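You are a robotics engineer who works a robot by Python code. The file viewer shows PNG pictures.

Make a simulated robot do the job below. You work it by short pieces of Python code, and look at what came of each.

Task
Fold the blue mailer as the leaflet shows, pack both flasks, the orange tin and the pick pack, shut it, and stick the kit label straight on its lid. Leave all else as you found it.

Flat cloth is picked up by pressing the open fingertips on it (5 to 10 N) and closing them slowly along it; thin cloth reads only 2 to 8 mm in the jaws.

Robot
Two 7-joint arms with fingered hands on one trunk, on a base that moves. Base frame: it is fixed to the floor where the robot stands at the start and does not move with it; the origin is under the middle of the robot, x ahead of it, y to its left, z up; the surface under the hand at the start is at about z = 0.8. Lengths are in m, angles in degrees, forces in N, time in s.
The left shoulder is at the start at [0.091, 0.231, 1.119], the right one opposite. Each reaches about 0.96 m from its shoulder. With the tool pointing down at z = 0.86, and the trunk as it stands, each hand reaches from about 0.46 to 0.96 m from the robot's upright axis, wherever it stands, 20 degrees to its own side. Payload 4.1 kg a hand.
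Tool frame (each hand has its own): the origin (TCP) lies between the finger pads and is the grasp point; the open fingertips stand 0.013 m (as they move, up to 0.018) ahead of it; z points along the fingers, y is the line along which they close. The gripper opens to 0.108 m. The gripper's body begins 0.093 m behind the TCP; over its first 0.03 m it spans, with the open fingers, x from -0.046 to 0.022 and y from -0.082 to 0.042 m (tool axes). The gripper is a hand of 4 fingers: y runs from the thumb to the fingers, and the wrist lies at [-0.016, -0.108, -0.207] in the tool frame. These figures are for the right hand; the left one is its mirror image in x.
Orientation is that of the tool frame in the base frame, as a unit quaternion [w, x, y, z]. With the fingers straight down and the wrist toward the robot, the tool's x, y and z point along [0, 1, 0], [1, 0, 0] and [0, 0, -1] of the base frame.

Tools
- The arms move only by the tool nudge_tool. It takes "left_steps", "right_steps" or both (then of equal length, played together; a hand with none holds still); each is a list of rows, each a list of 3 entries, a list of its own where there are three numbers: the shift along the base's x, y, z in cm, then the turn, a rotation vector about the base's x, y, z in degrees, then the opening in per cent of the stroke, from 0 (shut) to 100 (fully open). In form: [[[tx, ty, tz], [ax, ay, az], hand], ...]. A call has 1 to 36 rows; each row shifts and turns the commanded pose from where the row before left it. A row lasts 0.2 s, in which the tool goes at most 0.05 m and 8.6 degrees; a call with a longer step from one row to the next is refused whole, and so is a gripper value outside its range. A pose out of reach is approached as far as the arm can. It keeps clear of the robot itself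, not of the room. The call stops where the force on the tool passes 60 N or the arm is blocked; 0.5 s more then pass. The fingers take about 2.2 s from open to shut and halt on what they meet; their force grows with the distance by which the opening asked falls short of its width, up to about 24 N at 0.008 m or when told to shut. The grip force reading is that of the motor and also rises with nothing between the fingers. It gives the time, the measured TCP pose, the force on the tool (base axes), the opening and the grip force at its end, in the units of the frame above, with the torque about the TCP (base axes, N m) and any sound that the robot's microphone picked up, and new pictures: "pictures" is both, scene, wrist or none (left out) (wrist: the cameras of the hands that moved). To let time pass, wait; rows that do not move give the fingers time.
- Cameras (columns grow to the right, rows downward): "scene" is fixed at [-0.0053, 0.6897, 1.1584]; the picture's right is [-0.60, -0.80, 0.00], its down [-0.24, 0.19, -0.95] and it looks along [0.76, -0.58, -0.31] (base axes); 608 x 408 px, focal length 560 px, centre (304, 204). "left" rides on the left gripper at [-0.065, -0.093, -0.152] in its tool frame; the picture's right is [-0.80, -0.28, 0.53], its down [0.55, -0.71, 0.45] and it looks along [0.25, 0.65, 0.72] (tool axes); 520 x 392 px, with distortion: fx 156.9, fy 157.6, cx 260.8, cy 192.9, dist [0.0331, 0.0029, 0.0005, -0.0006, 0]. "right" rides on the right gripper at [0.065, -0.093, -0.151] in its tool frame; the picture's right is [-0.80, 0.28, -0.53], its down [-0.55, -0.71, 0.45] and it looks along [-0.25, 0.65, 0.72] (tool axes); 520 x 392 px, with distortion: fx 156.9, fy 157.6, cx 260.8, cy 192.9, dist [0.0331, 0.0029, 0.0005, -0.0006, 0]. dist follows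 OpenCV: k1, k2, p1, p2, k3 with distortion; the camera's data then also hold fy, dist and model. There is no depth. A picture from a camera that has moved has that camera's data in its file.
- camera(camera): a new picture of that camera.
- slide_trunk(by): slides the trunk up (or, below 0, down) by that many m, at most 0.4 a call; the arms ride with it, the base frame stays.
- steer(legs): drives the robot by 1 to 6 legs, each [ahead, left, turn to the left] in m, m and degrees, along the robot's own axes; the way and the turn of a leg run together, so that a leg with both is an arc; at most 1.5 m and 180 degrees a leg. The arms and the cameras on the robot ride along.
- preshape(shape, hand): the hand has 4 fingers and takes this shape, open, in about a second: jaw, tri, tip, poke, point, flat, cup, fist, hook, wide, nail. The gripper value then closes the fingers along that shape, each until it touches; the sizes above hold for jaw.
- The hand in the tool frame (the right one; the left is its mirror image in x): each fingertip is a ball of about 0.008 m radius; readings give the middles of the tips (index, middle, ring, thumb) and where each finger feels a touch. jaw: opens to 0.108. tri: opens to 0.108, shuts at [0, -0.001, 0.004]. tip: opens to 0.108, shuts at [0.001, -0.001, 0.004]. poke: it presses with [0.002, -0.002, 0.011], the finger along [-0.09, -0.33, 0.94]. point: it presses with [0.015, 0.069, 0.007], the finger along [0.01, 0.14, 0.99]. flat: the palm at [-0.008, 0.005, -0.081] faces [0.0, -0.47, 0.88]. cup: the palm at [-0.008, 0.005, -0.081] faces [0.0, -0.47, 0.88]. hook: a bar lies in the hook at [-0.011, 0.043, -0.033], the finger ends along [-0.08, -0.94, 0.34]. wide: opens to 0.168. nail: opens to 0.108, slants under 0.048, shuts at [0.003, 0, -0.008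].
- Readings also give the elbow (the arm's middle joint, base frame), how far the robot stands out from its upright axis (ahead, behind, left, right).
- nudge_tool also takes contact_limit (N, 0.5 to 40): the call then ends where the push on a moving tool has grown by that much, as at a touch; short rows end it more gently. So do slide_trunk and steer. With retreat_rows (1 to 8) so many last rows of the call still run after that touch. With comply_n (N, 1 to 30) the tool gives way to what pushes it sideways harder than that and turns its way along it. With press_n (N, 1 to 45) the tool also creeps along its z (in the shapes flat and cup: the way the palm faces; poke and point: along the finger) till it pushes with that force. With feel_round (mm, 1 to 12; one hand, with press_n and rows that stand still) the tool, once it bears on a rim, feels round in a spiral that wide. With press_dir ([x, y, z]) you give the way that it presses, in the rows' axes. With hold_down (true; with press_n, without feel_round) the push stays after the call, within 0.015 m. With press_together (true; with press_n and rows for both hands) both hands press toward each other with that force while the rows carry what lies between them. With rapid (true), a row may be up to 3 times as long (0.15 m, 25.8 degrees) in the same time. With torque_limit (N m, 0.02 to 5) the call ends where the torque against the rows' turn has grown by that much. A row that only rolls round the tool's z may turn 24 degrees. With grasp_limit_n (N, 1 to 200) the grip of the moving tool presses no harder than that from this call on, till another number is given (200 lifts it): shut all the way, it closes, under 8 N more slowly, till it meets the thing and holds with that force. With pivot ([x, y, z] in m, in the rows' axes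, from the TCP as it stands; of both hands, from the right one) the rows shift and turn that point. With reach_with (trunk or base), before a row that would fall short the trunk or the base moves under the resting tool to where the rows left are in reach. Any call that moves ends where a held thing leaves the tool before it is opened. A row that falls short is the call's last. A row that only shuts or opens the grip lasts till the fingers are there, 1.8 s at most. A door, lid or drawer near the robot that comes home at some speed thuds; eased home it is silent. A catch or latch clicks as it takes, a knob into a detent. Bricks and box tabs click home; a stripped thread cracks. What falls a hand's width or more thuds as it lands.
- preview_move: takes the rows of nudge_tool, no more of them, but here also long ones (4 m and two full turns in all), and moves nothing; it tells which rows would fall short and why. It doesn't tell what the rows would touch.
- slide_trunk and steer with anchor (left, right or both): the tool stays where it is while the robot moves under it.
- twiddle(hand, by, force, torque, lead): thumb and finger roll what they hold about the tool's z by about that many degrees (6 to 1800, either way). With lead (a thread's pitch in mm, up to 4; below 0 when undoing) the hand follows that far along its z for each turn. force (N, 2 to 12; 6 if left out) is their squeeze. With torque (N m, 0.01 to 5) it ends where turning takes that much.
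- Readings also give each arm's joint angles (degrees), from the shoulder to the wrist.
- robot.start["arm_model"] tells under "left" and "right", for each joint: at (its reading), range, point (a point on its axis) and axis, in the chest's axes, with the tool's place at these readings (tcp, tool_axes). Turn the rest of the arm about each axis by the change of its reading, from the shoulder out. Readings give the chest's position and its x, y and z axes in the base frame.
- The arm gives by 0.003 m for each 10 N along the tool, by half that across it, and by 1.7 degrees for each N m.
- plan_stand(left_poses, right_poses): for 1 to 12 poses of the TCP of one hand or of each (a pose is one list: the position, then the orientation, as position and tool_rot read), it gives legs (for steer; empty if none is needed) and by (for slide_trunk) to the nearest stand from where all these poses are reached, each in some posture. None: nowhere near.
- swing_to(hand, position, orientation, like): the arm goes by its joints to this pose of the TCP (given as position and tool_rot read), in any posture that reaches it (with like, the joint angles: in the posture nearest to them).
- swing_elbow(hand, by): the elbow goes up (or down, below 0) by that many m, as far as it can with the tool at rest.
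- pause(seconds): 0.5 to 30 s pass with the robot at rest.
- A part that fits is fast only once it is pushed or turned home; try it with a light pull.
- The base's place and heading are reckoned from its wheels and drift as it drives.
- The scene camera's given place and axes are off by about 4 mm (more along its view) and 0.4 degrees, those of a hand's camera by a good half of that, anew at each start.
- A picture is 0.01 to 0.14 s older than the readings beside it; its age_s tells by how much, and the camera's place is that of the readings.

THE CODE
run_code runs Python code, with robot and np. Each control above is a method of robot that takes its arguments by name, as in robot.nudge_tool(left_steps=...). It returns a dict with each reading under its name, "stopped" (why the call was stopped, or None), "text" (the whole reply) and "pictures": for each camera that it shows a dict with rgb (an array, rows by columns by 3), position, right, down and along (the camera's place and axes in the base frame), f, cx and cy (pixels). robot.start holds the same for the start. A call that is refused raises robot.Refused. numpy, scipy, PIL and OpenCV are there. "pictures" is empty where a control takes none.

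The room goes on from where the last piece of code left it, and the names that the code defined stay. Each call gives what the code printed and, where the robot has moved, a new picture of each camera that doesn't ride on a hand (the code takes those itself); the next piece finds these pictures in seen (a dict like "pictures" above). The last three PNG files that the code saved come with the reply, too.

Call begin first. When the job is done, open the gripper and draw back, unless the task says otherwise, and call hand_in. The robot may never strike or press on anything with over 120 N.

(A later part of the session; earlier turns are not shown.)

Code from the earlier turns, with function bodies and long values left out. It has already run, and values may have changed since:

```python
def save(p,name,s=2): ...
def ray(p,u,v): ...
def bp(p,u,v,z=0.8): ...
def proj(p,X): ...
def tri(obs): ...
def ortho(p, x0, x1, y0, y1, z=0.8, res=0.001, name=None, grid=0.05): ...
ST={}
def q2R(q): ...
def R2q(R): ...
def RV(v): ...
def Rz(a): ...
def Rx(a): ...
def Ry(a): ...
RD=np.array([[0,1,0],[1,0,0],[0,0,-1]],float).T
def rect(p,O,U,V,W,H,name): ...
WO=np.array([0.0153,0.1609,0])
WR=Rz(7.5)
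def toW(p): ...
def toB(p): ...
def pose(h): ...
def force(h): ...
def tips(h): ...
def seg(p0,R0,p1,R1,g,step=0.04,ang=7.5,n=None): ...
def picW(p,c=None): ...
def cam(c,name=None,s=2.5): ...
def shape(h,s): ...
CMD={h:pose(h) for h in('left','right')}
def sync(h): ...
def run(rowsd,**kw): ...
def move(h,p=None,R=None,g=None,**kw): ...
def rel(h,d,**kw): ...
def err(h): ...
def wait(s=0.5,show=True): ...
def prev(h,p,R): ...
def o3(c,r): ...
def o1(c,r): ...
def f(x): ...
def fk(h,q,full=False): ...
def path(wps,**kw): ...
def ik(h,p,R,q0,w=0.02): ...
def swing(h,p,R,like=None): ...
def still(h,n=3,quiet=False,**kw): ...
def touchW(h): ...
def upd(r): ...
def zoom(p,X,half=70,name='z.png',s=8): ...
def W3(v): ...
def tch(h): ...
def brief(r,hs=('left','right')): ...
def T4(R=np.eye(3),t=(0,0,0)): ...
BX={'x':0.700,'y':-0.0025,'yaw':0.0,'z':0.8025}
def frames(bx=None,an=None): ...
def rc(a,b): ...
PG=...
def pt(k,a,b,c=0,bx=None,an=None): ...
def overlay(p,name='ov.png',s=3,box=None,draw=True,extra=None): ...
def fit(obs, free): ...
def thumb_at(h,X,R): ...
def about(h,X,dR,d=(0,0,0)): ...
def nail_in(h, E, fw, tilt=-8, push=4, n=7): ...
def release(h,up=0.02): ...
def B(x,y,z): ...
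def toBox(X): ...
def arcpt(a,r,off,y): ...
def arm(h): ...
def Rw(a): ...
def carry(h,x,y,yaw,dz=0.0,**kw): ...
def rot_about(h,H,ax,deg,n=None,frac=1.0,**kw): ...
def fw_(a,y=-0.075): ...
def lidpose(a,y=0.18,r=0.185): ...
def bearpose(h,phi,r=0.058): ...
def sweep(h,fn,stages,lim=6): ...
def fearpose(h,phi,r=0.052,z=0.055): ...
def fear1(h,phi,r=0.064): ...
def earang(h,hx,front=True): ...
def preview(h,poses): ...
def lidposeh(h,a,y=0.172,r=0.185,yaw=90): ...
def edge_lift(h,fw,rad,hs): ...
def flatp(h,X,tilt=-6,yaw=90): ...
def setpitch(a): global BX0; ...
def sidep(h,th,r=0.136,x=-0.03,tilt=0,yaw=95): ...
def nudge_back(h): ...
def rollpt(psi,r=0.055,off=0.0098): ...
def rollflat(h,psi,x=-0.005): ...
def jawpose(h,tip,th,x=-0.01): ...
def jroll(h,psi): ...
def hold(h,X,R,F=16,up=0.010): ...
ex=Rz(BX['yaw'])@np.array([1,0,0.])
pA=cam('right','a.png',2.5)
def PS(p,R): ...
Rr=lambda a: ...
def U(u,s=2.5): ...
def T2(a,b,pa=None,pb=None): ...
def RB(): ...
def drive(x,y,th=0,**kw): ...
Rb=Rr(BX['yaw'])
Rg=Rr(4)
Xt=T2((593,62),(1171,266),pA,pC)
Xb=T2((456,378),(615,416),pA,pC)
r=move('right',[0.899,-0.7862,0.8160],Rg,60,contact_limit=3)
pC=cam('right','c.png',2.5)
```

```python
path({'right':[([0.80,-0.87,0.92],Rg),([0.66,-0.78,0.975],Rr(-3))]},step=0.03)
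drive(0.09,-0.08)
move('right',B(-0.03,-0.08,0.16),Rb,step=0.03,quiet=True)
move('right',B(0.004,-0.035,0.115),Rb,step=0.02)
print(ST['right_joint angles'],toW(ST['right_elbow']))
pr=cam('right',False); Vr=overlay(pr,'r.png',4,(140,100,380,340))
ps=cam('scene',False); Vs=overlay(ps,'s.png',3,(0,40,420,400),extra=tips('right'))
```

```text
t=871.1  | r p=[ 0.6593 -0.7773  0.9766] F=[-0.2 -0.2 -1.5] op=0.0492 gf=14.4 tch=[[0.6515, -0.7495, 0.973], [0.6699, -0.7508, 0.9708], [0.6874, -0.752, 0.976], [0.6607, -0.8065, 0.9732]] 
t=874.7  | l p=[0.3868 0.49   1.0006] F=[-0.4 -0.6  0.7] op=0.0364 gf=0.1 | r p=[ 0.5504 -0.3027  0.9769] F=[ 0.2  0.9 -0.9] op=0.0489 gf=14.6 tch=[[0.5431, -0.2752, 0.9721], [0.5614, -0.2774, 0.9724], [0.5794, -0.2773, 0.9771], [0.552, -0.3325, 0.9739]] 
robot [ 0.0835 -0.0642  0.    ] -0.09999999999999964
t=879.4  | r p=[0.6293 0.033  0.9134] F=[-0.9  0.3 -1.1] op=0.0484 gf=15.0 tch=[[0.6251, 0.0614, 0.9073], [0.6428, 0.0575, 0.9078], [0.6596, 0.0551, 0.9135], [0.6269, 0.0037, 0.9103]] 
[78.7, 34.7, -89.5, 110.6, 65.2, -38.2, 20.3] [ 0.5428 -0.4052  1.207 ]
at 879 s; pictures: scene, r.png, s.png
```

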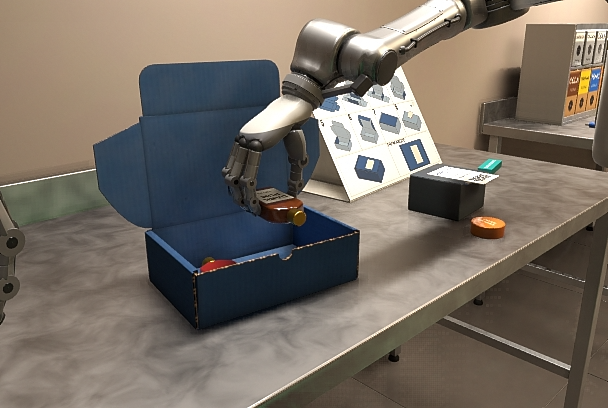

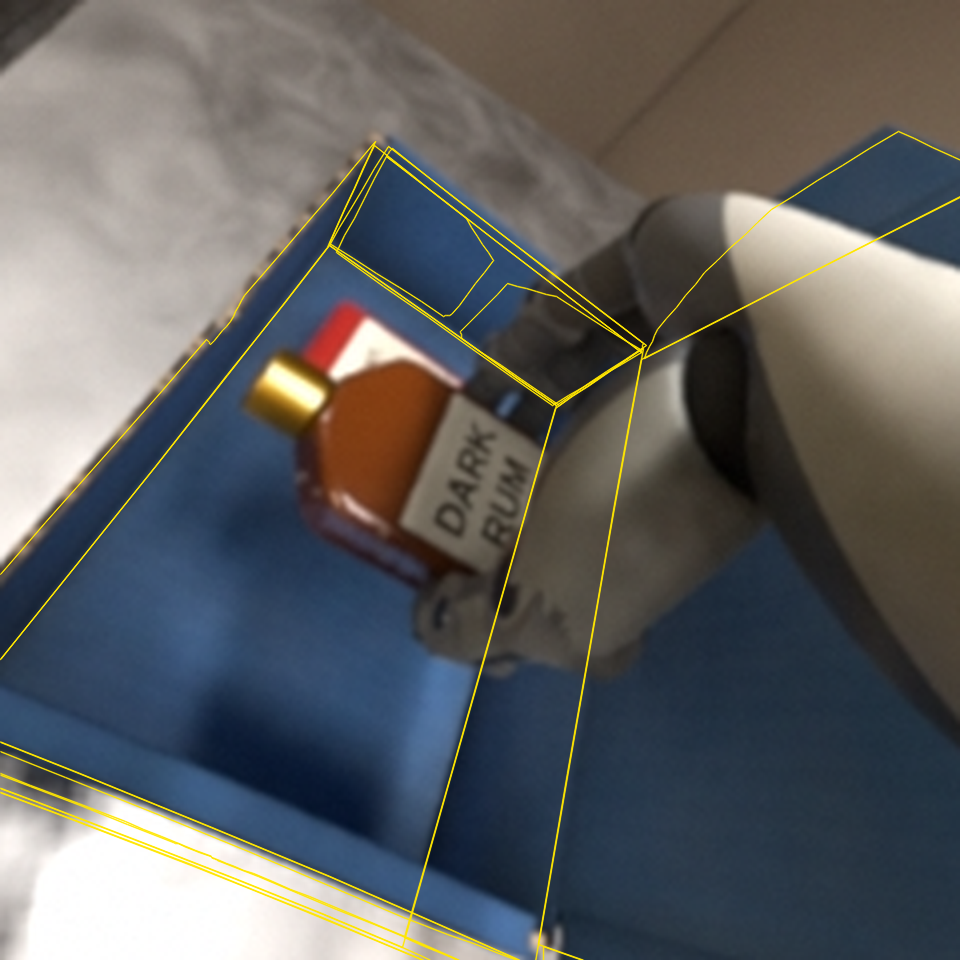

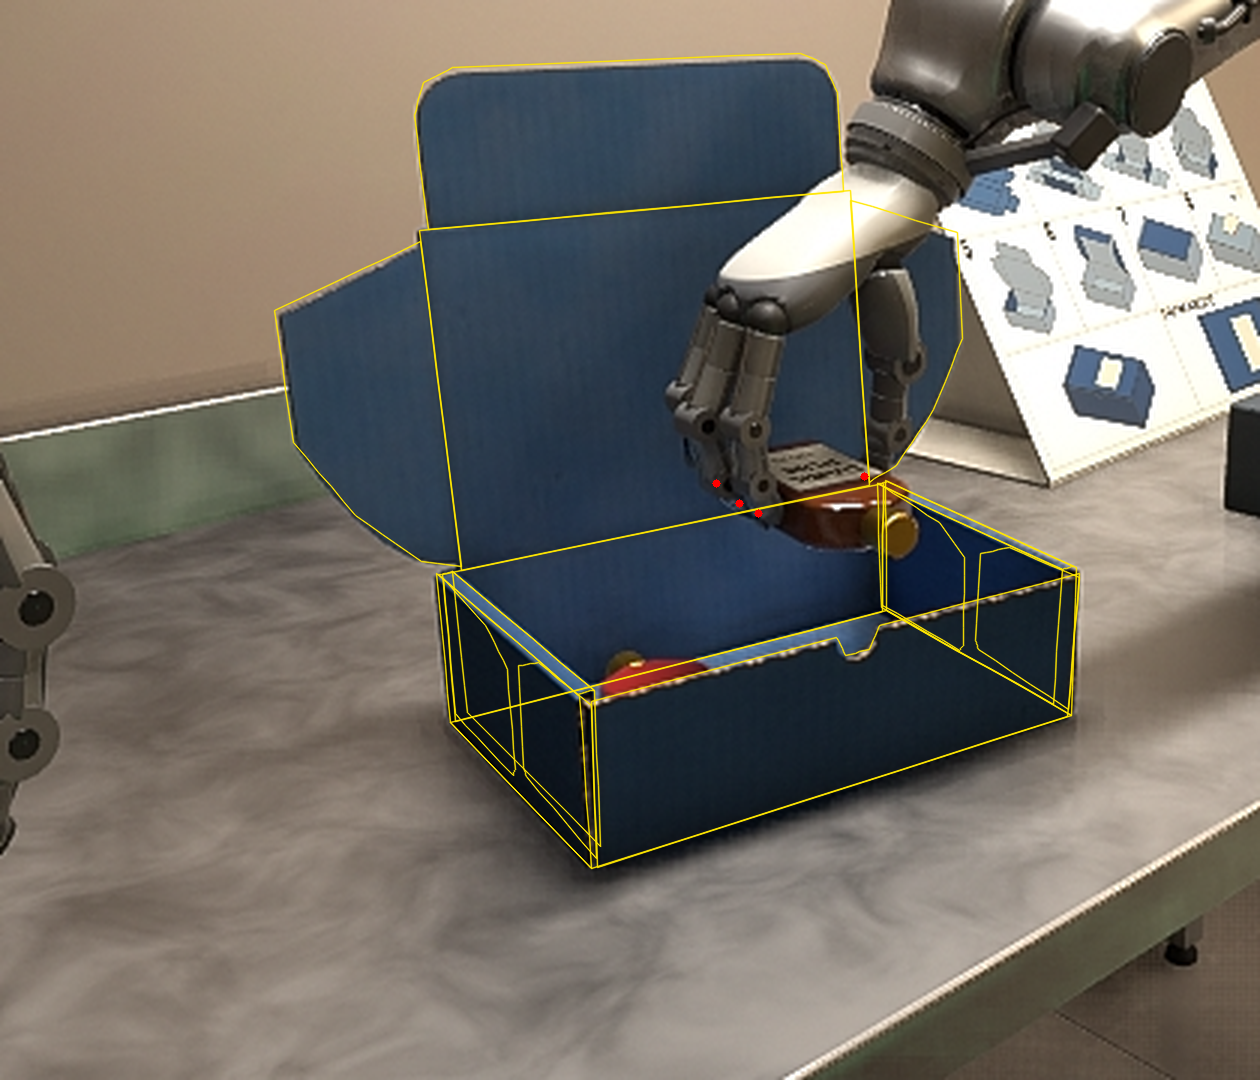

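```python
print(PG['WL'],PG['F'],PG['T'])
def reframe(obs,free=('x','y')):
    global WO,WR
    old=dict(BX); fit(obs,list(free)); new=dict(BX); BX.update(old)
    # a point at box coords q is at new (old W); must be at old (new W)
    dR=Rz(new['yaw']-old['yaw']); t=np.array([new['x'],new['y'],0])-dR@np.array([old['x'],old['y'],0])
    WO=WO+WR@t; WR=WR@dR; sync('left');sync('right'); print('shift',np.array([new['x']-old['x'],new['y']-old['y']]).round(4),new['yaw']-old['yaw'])
overlay(pr,'r.png',8,(200,115,280,195),draw=True)
overlay(pr,'r2.png',8,(240,290,320,370),draw=True)
```

```text
[[ 0.    -0.002]
 [ 0.018 -0.008]
 [ 0.045 -0.035]
 [ 0.067 -0.072]
 [ 0.067 -0.13 ]
 [ 0.    -0.153]] [[ 0.    -0.123]
 [ 0.076 -0.123]
 [ 0.076 -0.011]
 [ 0.066 -0.006]
 [ 0.066  0.006]
 [ 0.076  0.011]
 [ 0.076  0.123]
 [ 0.     0.123]] [[ 0.    -0.11 ]
 [ 0.05  -0.11 ]
 [ 0.064 -0.104]
 [ 0.07  -0.09 ]
 [ 0.07   0.09 ]
 [ 0.064  0.104]
 [ 0.05   0.11 ]
 [ 0.     0.11 ]]
at 879 s; pictures: r.png, r2.png
```

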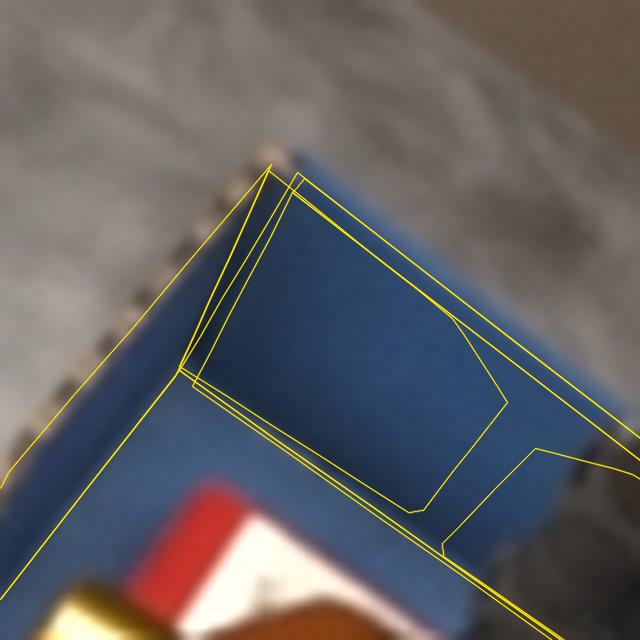

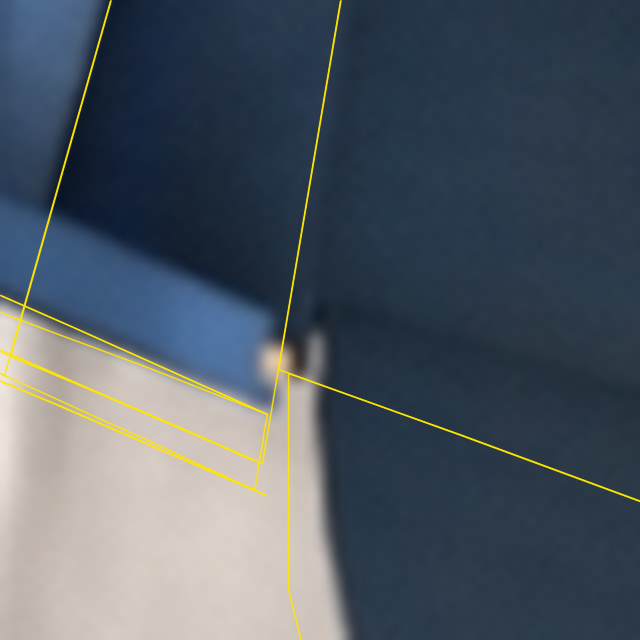

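```python
V1=dict(p=pr,s=8,box=(200,115,280,195)); V2=dict(p=pr,s=8,box=(240,290,320,370))
reframe([(V1,'F',0.076,-0.123,273,153),(V2,'B',0.076,-0.1215,280,360),(V2,'L',0.0,-0.114,312,308),(Vr,'WL',0.067,-0.13,886,127)])
print(toBox(pose('right')[0]))
move('right',B(0.010,-0.035,0.11),Rb)
pr=cam('right',False); Vr=overlay(pr,'r.png',4,(140,100,380,360))
ps=cam('scene',False)
```

```text
{'x': 630.9, 'y': 72.0} res [ 1.7 -0.3  0.2  1.3 -2.3 -1.3  2.7 -0.7]
shift [0.0019 0.0074] 0.0
[ 0.0052 -0.0386  0.1134]
t=880.8  | r p=[0.6307 0.0271 0.9111] F=[ 0.  -0.5 -1. ] op=0.0484 gf=14.8 tch=[[0.6259, 0.0553, 0.9056], [0.644, 0.0525, 0.9057], [0.6631, 0.0486, 0.9102], [0.6283, -0.0021, 0.9085]]
at 881 s; pictures: scene, r.png
```

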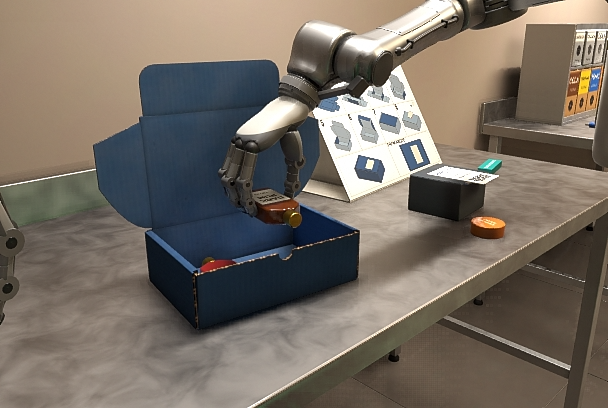

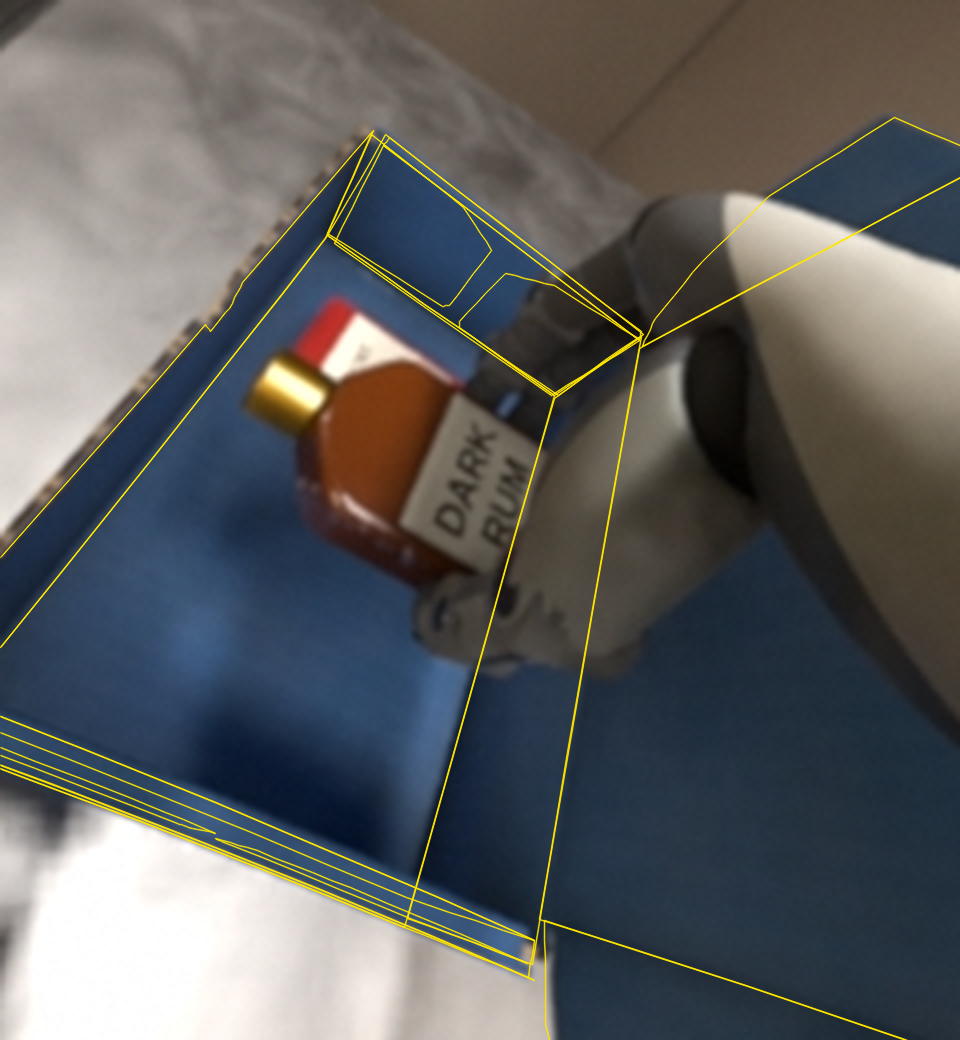

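```python
move('right',B(0.014,-0.035,0.085),Rb,contact_limit=2.5,quiet=True)
r=move('right',B(0.014,-0.035,0.030),Rb,contact_limit=2.5)
if not r['stopped']:
    r=move('right',B(0.014,-0.035,0.0165),Rb,contact_limit=2.5,step=0.003)
print(toBox(pose('right')[0]))
pr=cam('right',False); Vr=overlay(pr,'r.png',4,(140,100,380,360),draw=False)
```

```text
t=885.0  | r p=[0.6369 0.0255 0.8318] F=[-0.5 -0.5 -0.4] op=0.0484 gf=15.5 tch=[[0.6331, 0.0544, 0.8269], [0.6507, 0.0509, 0.8267], [0.6674, 0.0474, 0.8318], [0.6348, -0.0029, 0.8289]] 
t=886.3 STOP stopped in row 4 (right hand): the force on the tool changed by as muc | r p=[0.6345 0.0254 0.8273] F=[ 0.2 -0.1 -1.7] op=0.0484 gf=14.5 tch=[[0.6305, 0.0536, 0.8223], [0.6487, 0.0504, 0.8226], [0.6657, 0.0472, 0.8273], [0.6325, -0.004, 0.8246]] 
[ 0.0123 -0.0376  0.0273]
at 886 s; pictures: scene, r.png
```

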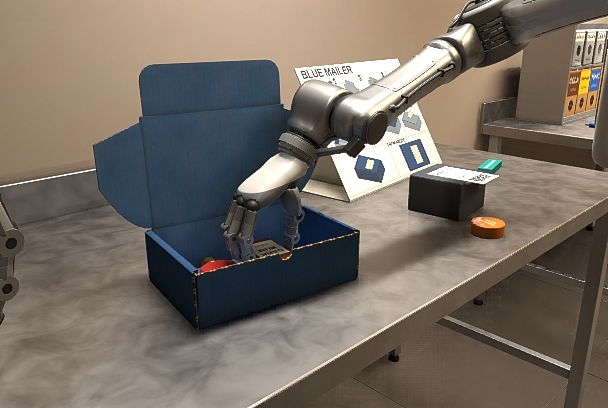

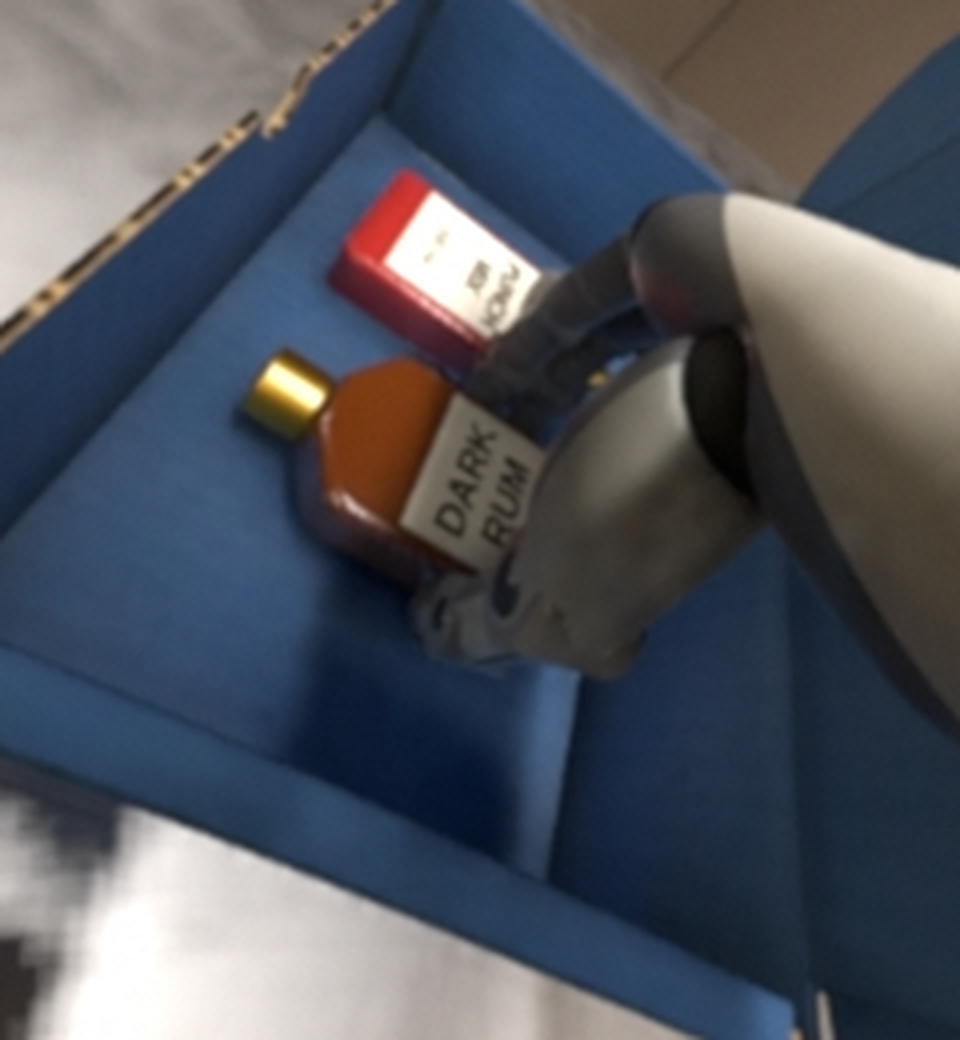

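```python
def settle(h,zmin,F=0.8,dz=0.0015):
    while CMD[h][0][2]>zmin:
        rel(h,[0,0,-dz],quiet=True); r=still(h,2,quiet=True); f=r[h+'_mean force'][2]; print(round(pose(h)[0][2],4),round(f,2),end=' | ')
        if f>F: break
    print()
settle('right',0.815)
print(toBox(pose('right')[0]),tch('right'))
```

```text
0.827 1.18 | 
[ 0.0137 -0.0387  0.027 ] [array([0.6318, 0.0522, 0.8223]), array([0.6492, 0.0491, 0.8235]), array([0.6683, 0.045 , 0.8268]), array([ 0.6335, -0.0054,  0.8244])]
at 888 s; pictures: scene
```

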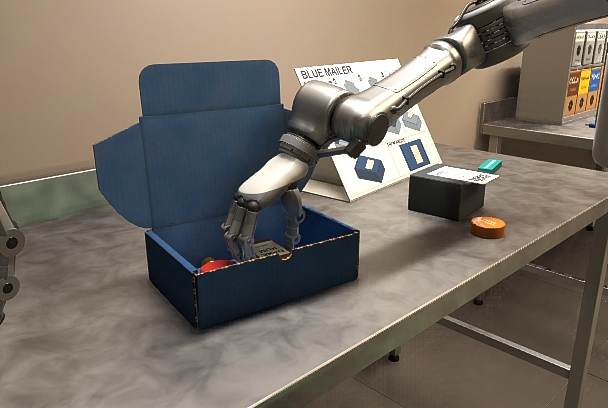

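```python
print(ST['right_torque'],WR.T@np.array(ST['right_torque']))
move('left',[0.60,0.30,0.99],Rz(-95)@RD)
pl=cam('left',False); Vl=overlay(pl,'l.png',6,(170,70,330,230),draw=False)
ps=cam('scene',False); 
p=pose('right')[0]
Vs=overlay(ps,'s.png',6,(190,80,400,290),draw=False,extra=np.array([p-ex*0.069-[0,0,0.0043]]))
```

```text
[0.11, 0.03, -0.06] [ 0.113   0.0154 -0.06  ]
t=890.0  | l p=[0.6003 0.2998 0.9872] F=[-0.1 -0.2  0. ] op=0.0364 gf=0.1
at 890 s; pictures: scene, l.png, s.png
```

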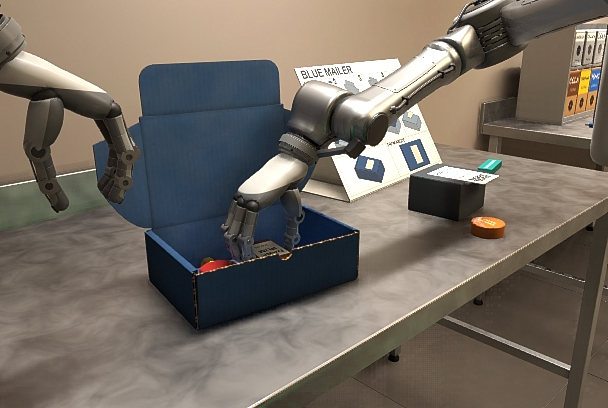

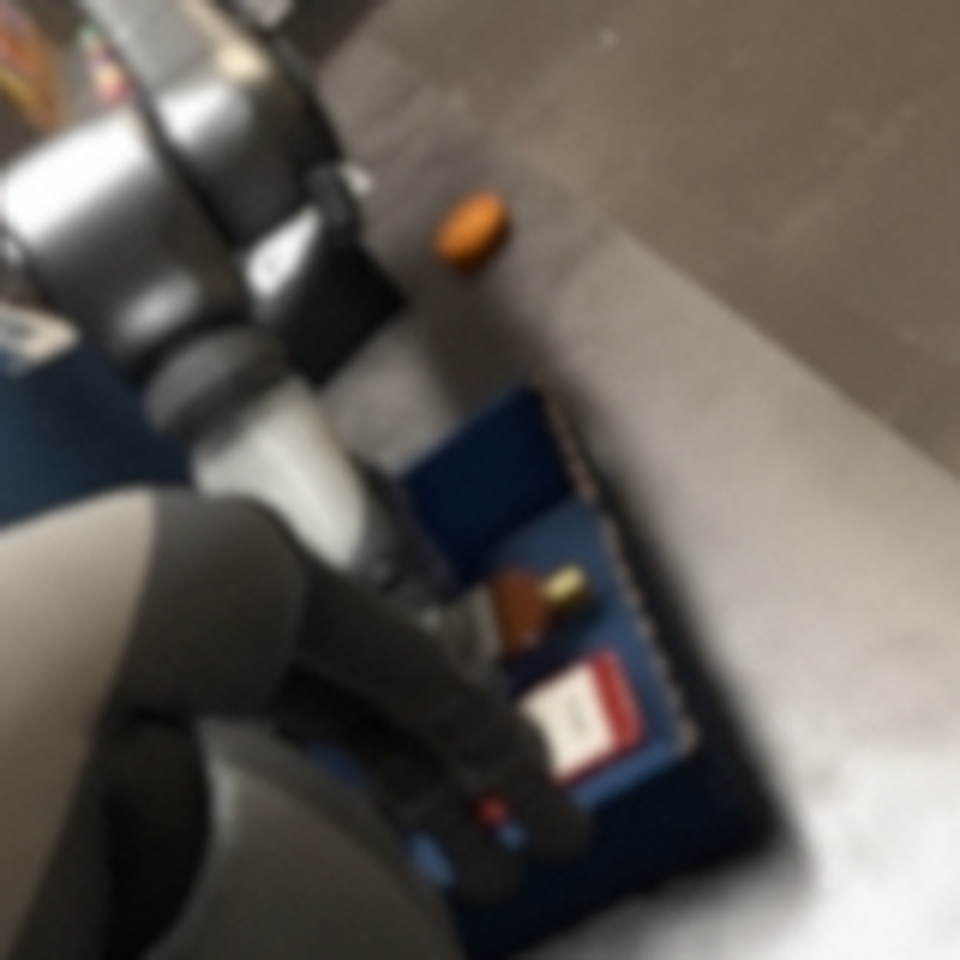

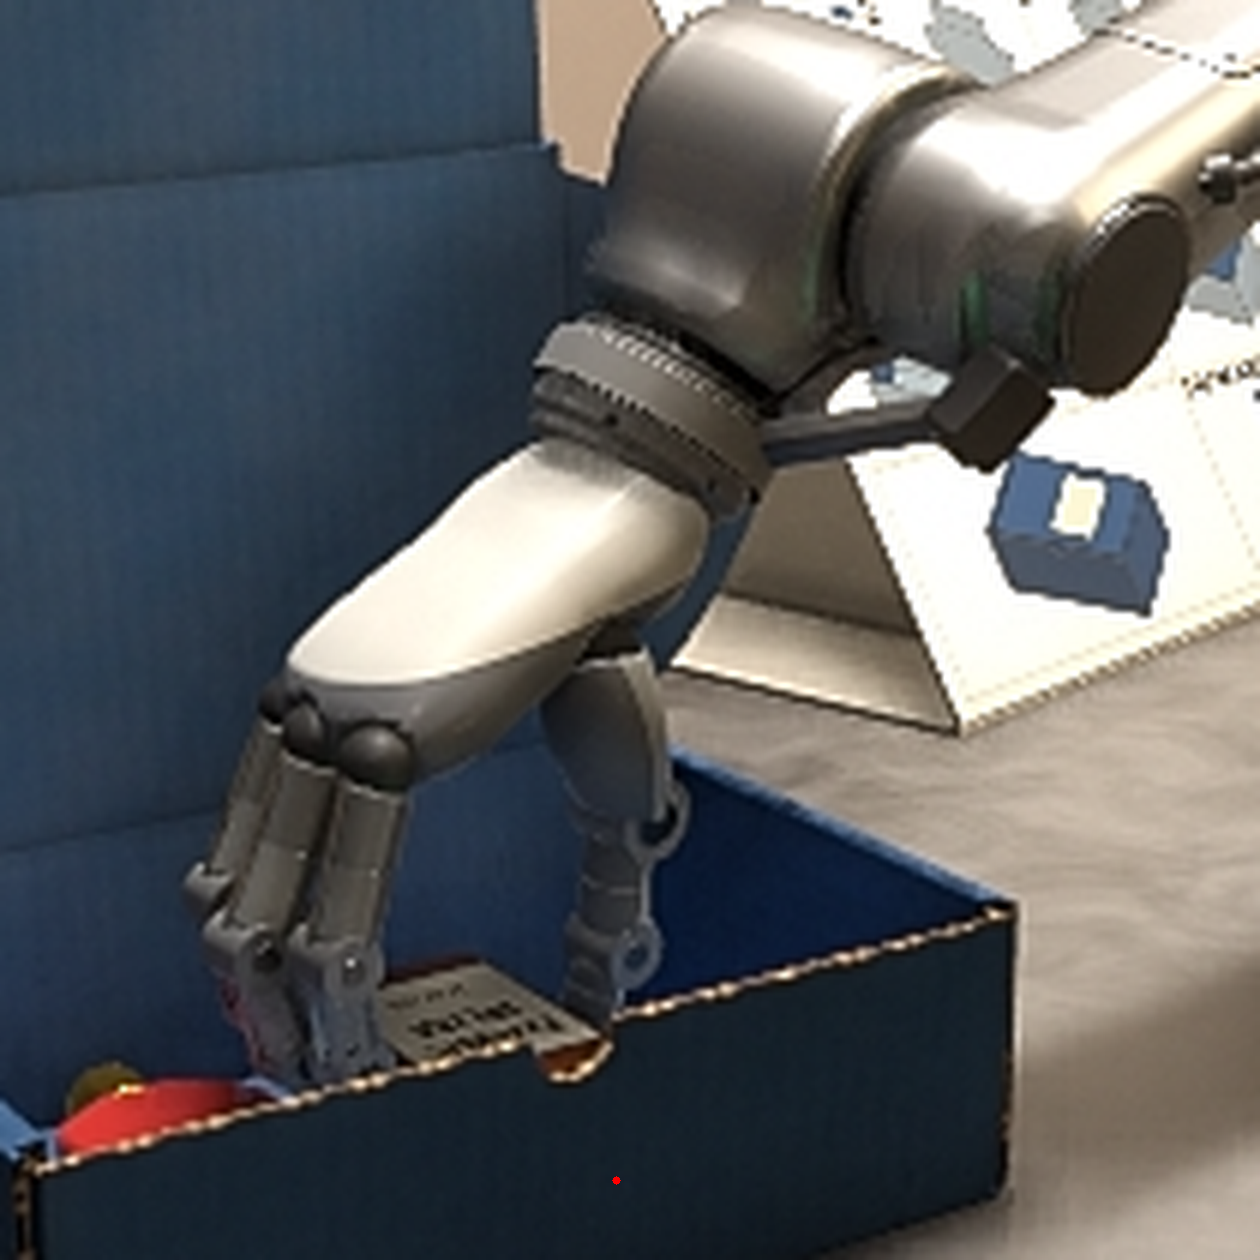

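```python
sync('right'); rel('right',[0,0,0.005],quiet=True); r=still('right',4); print(WR.T@np.array(ST['right_torque']))
move('right',B(0.013,-0.045,0.031),Rb,quiet=True); r=still('right',4); print(WR.T@np.array(ST['right_torque']))
settle('right',0.815)
print(toBox(pose('right')[0]),tch('right'),WR.T@np.array(ST['right_torque']))
```

```text
t=892.0  | r p=[0.6333 0.0242 0.831 ] F=[-0.3  0.1 -1.2] op=0.0490 gf=15.2 tch=[[0.6298, 0.0522, 0.8262], [0.6476, 0.0495, 0.8267], [0.6663, 0.0448, 0.8303], [0.6319, -0.0042, 0.8276]] 
[ 0.0496 -0.0065  0.05  ]
t=894.0  | r p=[0.6329 0.0163 0.8316] F=[ 0.1  0.  -1. ] op=0.0487 gf=15.5 tch=[[0.6285, 0.0446, 0.8258], [0.6461, 0.0416, 0.8274], [0.664, 0.0377, 0.8308], [0.6303, -0.0131, 0.8288]] 
[-0.0198  0.0026  0.    ]
0.8305 -1.28 | 0.8285 -1.36 | 0.8278 -1.03 | 0.8257 -1.09 | 0.8241 -1.17 | 0.8236 -1.43 | 0.822 -1.33 | 0.8202 -0.15 | 0.8198 3.76 | 
[ 0.0122 -0.0451  0.0198] [array([0.6295, 0.0462, 0.8143]), array([0.647 , 0.0429, 0.8158]), array([0.6661, 0.04  , 0.8188]), array([ 0.6312, -0.011 ,  0.8171])] [ 0.041   0.0047 -0.02  ]
at 908 s; pictures: scene
```

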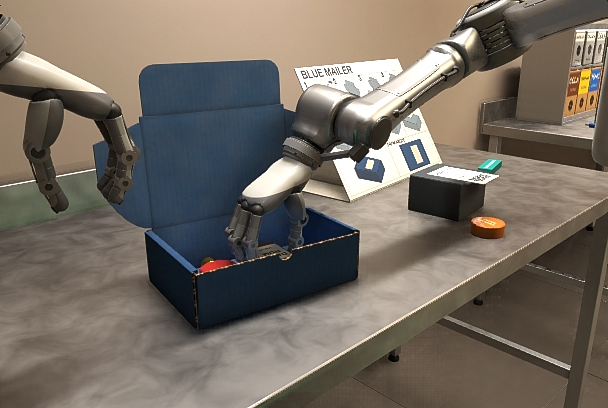

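```python
rel('right',[0,0,0.0007],quiet=True)
move('right',None,None,54); still('right',2)
rel('right',[0,0,0.10],contact_limit=3)
move('right',B(-0.07,-0.09,0.17),Rb)
pr=cam('right',False); Vr=overlay(pr,'r.png',4,(140,100,380,340),draw=False)
def boxortho(p,z,name='o.png',res=0.0003,X=(-0.10,0.10),Y=(-0.14,0.14),grid=0.02):
    q=dict(p); R=Rz(-BX['yaw']); q['position']=R@(p['position']-[BX['x'],BX['y'],0])
    for k in('right','down','along'): q[k]=R@p[k]
    return ortho(q,X[0],X[1],Y[0],Y[1],z=0.8+z,res=res,name=name,grid=grid)
boxortho(pr,0.026)
```

```text
t=910.2  | r p=[0.6327 0.0186 0.819 ] F=[0.2 0.6 1.3] op=0.0596 gf=0.0 tch=[None, [0.6516, 0.0763, 0.8266], None, None] 
t=910.7  | r p=[0.6328 0.0188 0.8192] F=[ 0.1 -0.4 -0.1] op=0.0597 gf=0.0 tch=[None, [0.6528, 0.0769, 0.8276], None, None] 
t=915.1  | r p=[0.6304 0.0184 0.9228] F=[-0.9 -1.  -0.6] op=0.0589 gf=0.1 
t=916.2  | r p=[ 0.539  -0.0087  0.9724] F=[-0.4  0.3 -0.3] op=0.0589 gf=0.0
at 916 s; pictures: scene, r.png, o.png
```

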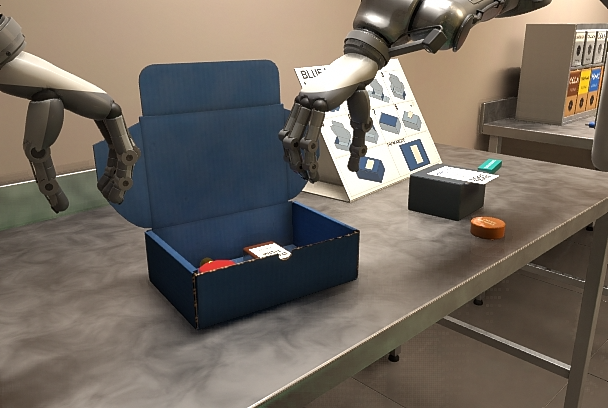

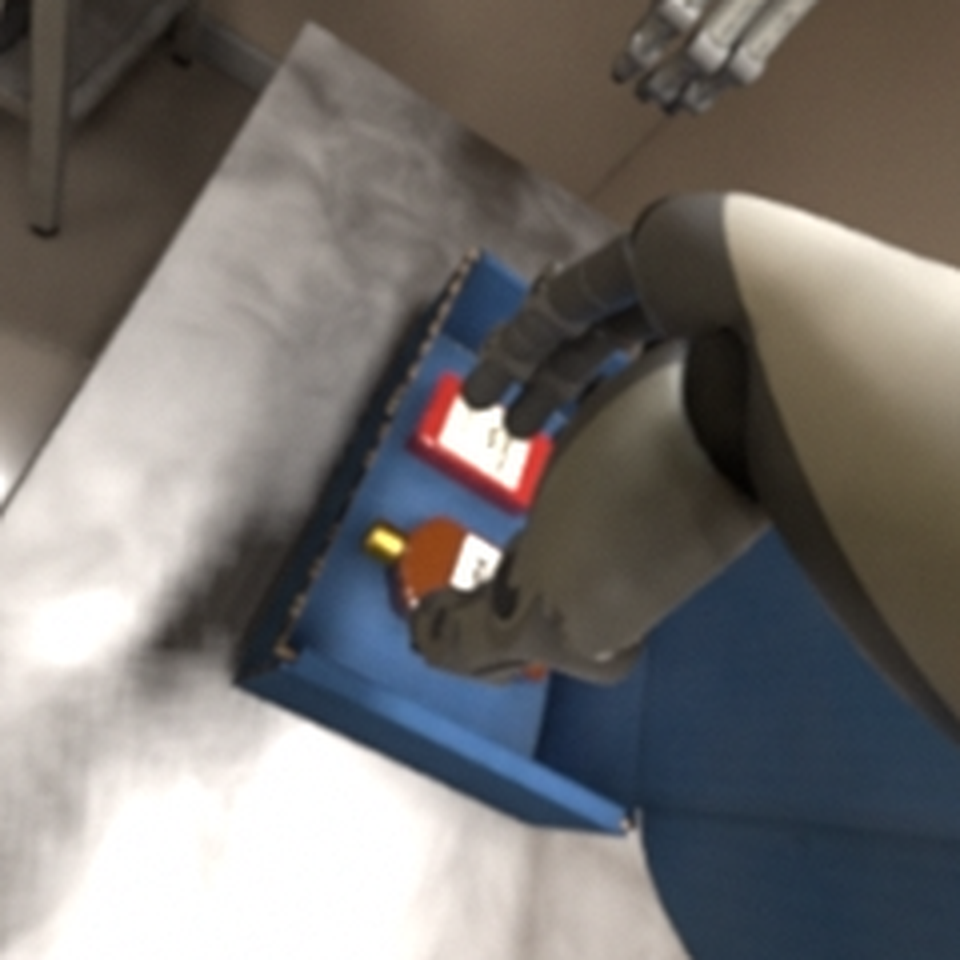

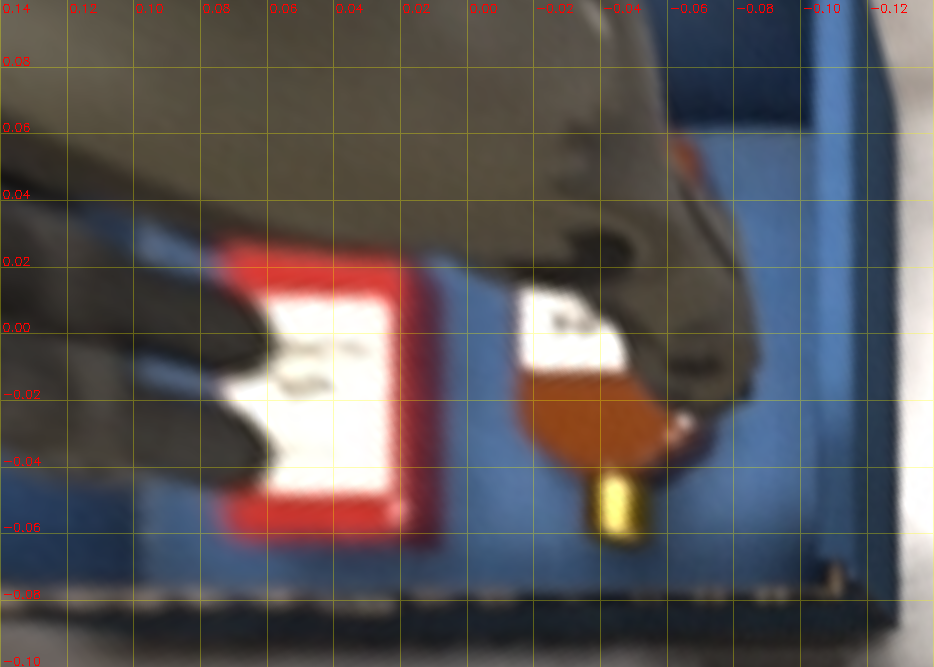

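```python
move('right',[0.53,-0.25,0.98],Rr(-20),quiet=True)
move('right',[0.53,-0.45,0.97],Rr(-25))
print(ST['right_joint angles'],toW(ST['right_elbow']))
pC=cam('right','c.png',2.5)
ps=cam('scene',False)
ortho(pC,0.42,0.72,-0.54,-0.27,z=0.825,res=0.0003,grid=0.02,name='o.png')
```

```text
t=920.8  | r p=[ 0.5293 -0.4471  0.9702] F=[-0.8  0.   0.4] op=0.0589 gf=0.0 
[99.0, 103.0, -120.4, 131.4, 116.6, -29.9, -42.8] [ 0.2314 -0.6707  1.3628]
at 921 s; pictures: scene, c.png, o.png
```

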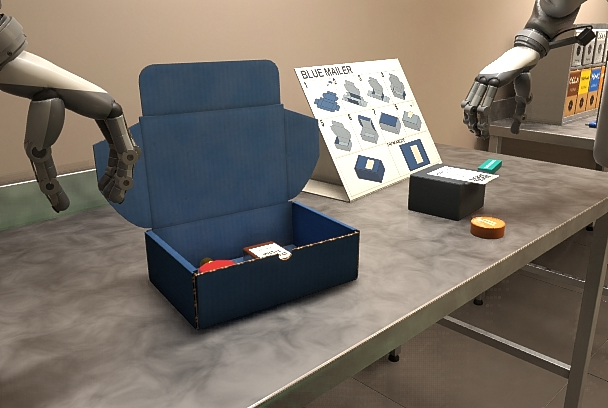

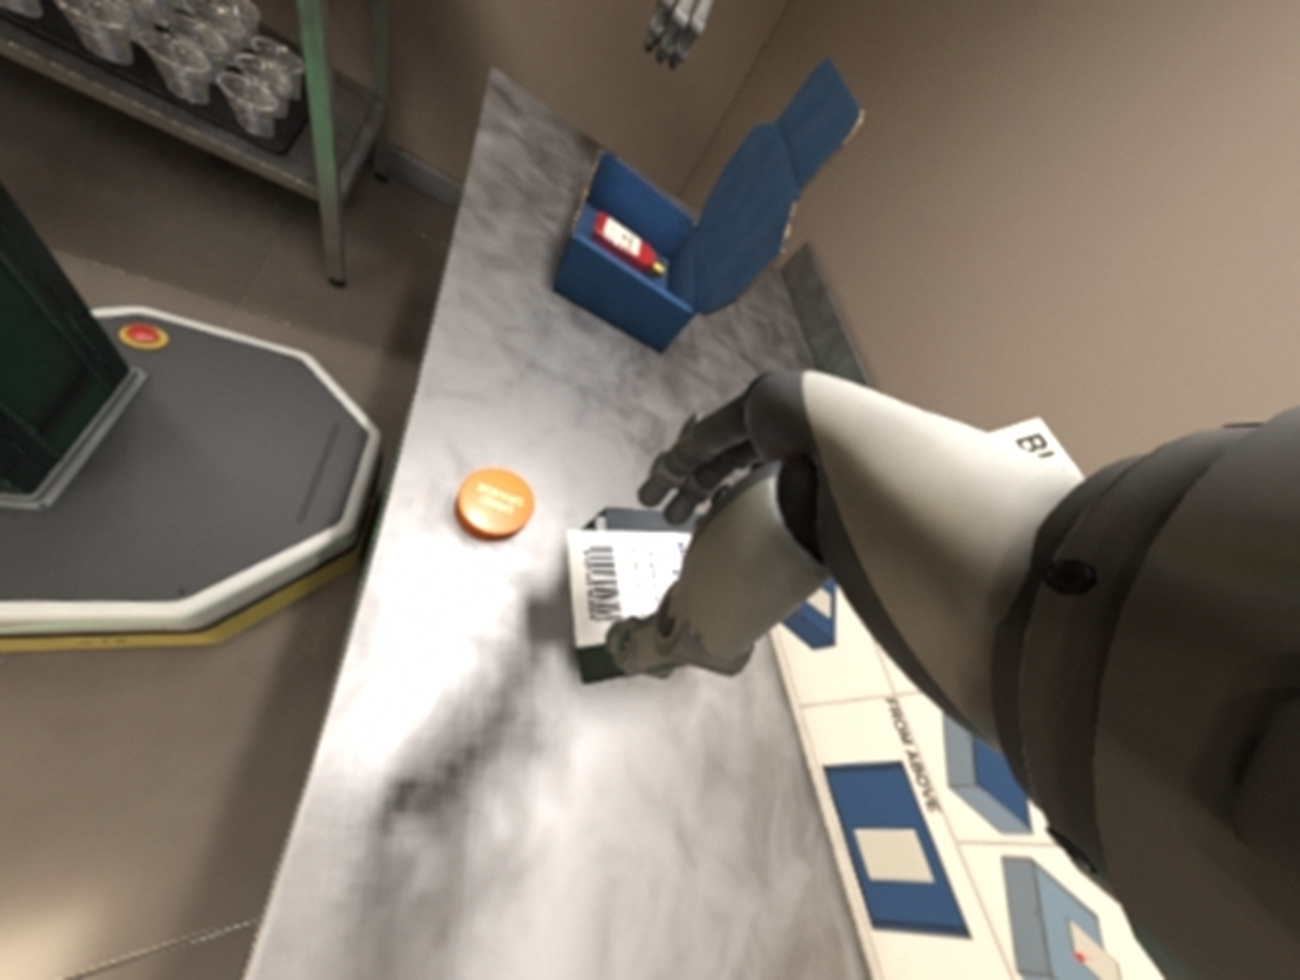

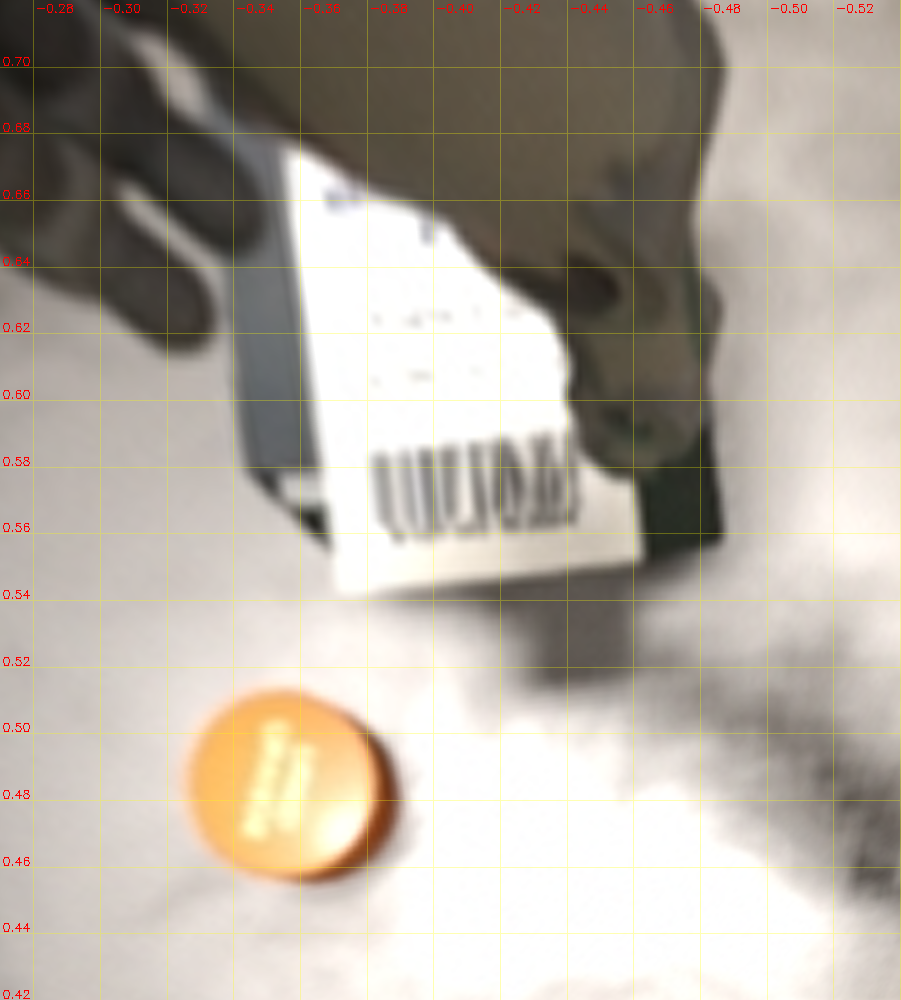

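```python
Rt=Rr(-12)
move('right',[0.487,-0.355,0.93],Rt)
shape('right','tri'); move('right',None,None,74,quiet=True); still('right',2,quiet=True)
print(np.array(ST['right_fingertips']))
move('right',[0.485,-0.355,0.85],Rt,contact_limit=2.5)
print(tips('right'))
pC=cam('right','c.png',2.5)
ortho(pC,0.42,0.58,-0.44,-0.27,z=0.82,res=0.0003,grid=0.02,name='o.png')
```

```text
t=921.9  | r p=[ 0.4853 -0.3504  0.9305] F=[-0.6  0.1  0.1] op=0.0589 gf=0.0 
t=922.8  | r p=[ 0.4854 -0.3508  0.9306] F=[0.9 0.1 0.8] op=0.1064 gf=0.1 
[[ 0.0084  0.0593  0.0042]
 [-0.0088  0.0616  0.0049]
 [-0.0265 -0.0079 -0.0548]
 [-0.0073 -0.0609  0.002 ]]
[[ 0.0091  0.0476  0.0037]
 [-0.0091  0.047   0.0039]
 [-0.0264 -0.0067 -0.0598]
 [-0.0052 -0.0483  0.003 ]]
t=928.5  | r p=[ 0.4842 -0.3512  0.8514] F=[ 0.3 -0.2  0.2] op=0.0791 gf=0.0 
[[ 0.485  -0.3028  0.8474]
 [ 0.5027 -0.3071  0.8471]
 [ 0.5091 -0.3628  0.9111]
 [ 0.4793 -0.3995  0.8488]]
at 929 s; pictures: scene, c.png, o.png
```

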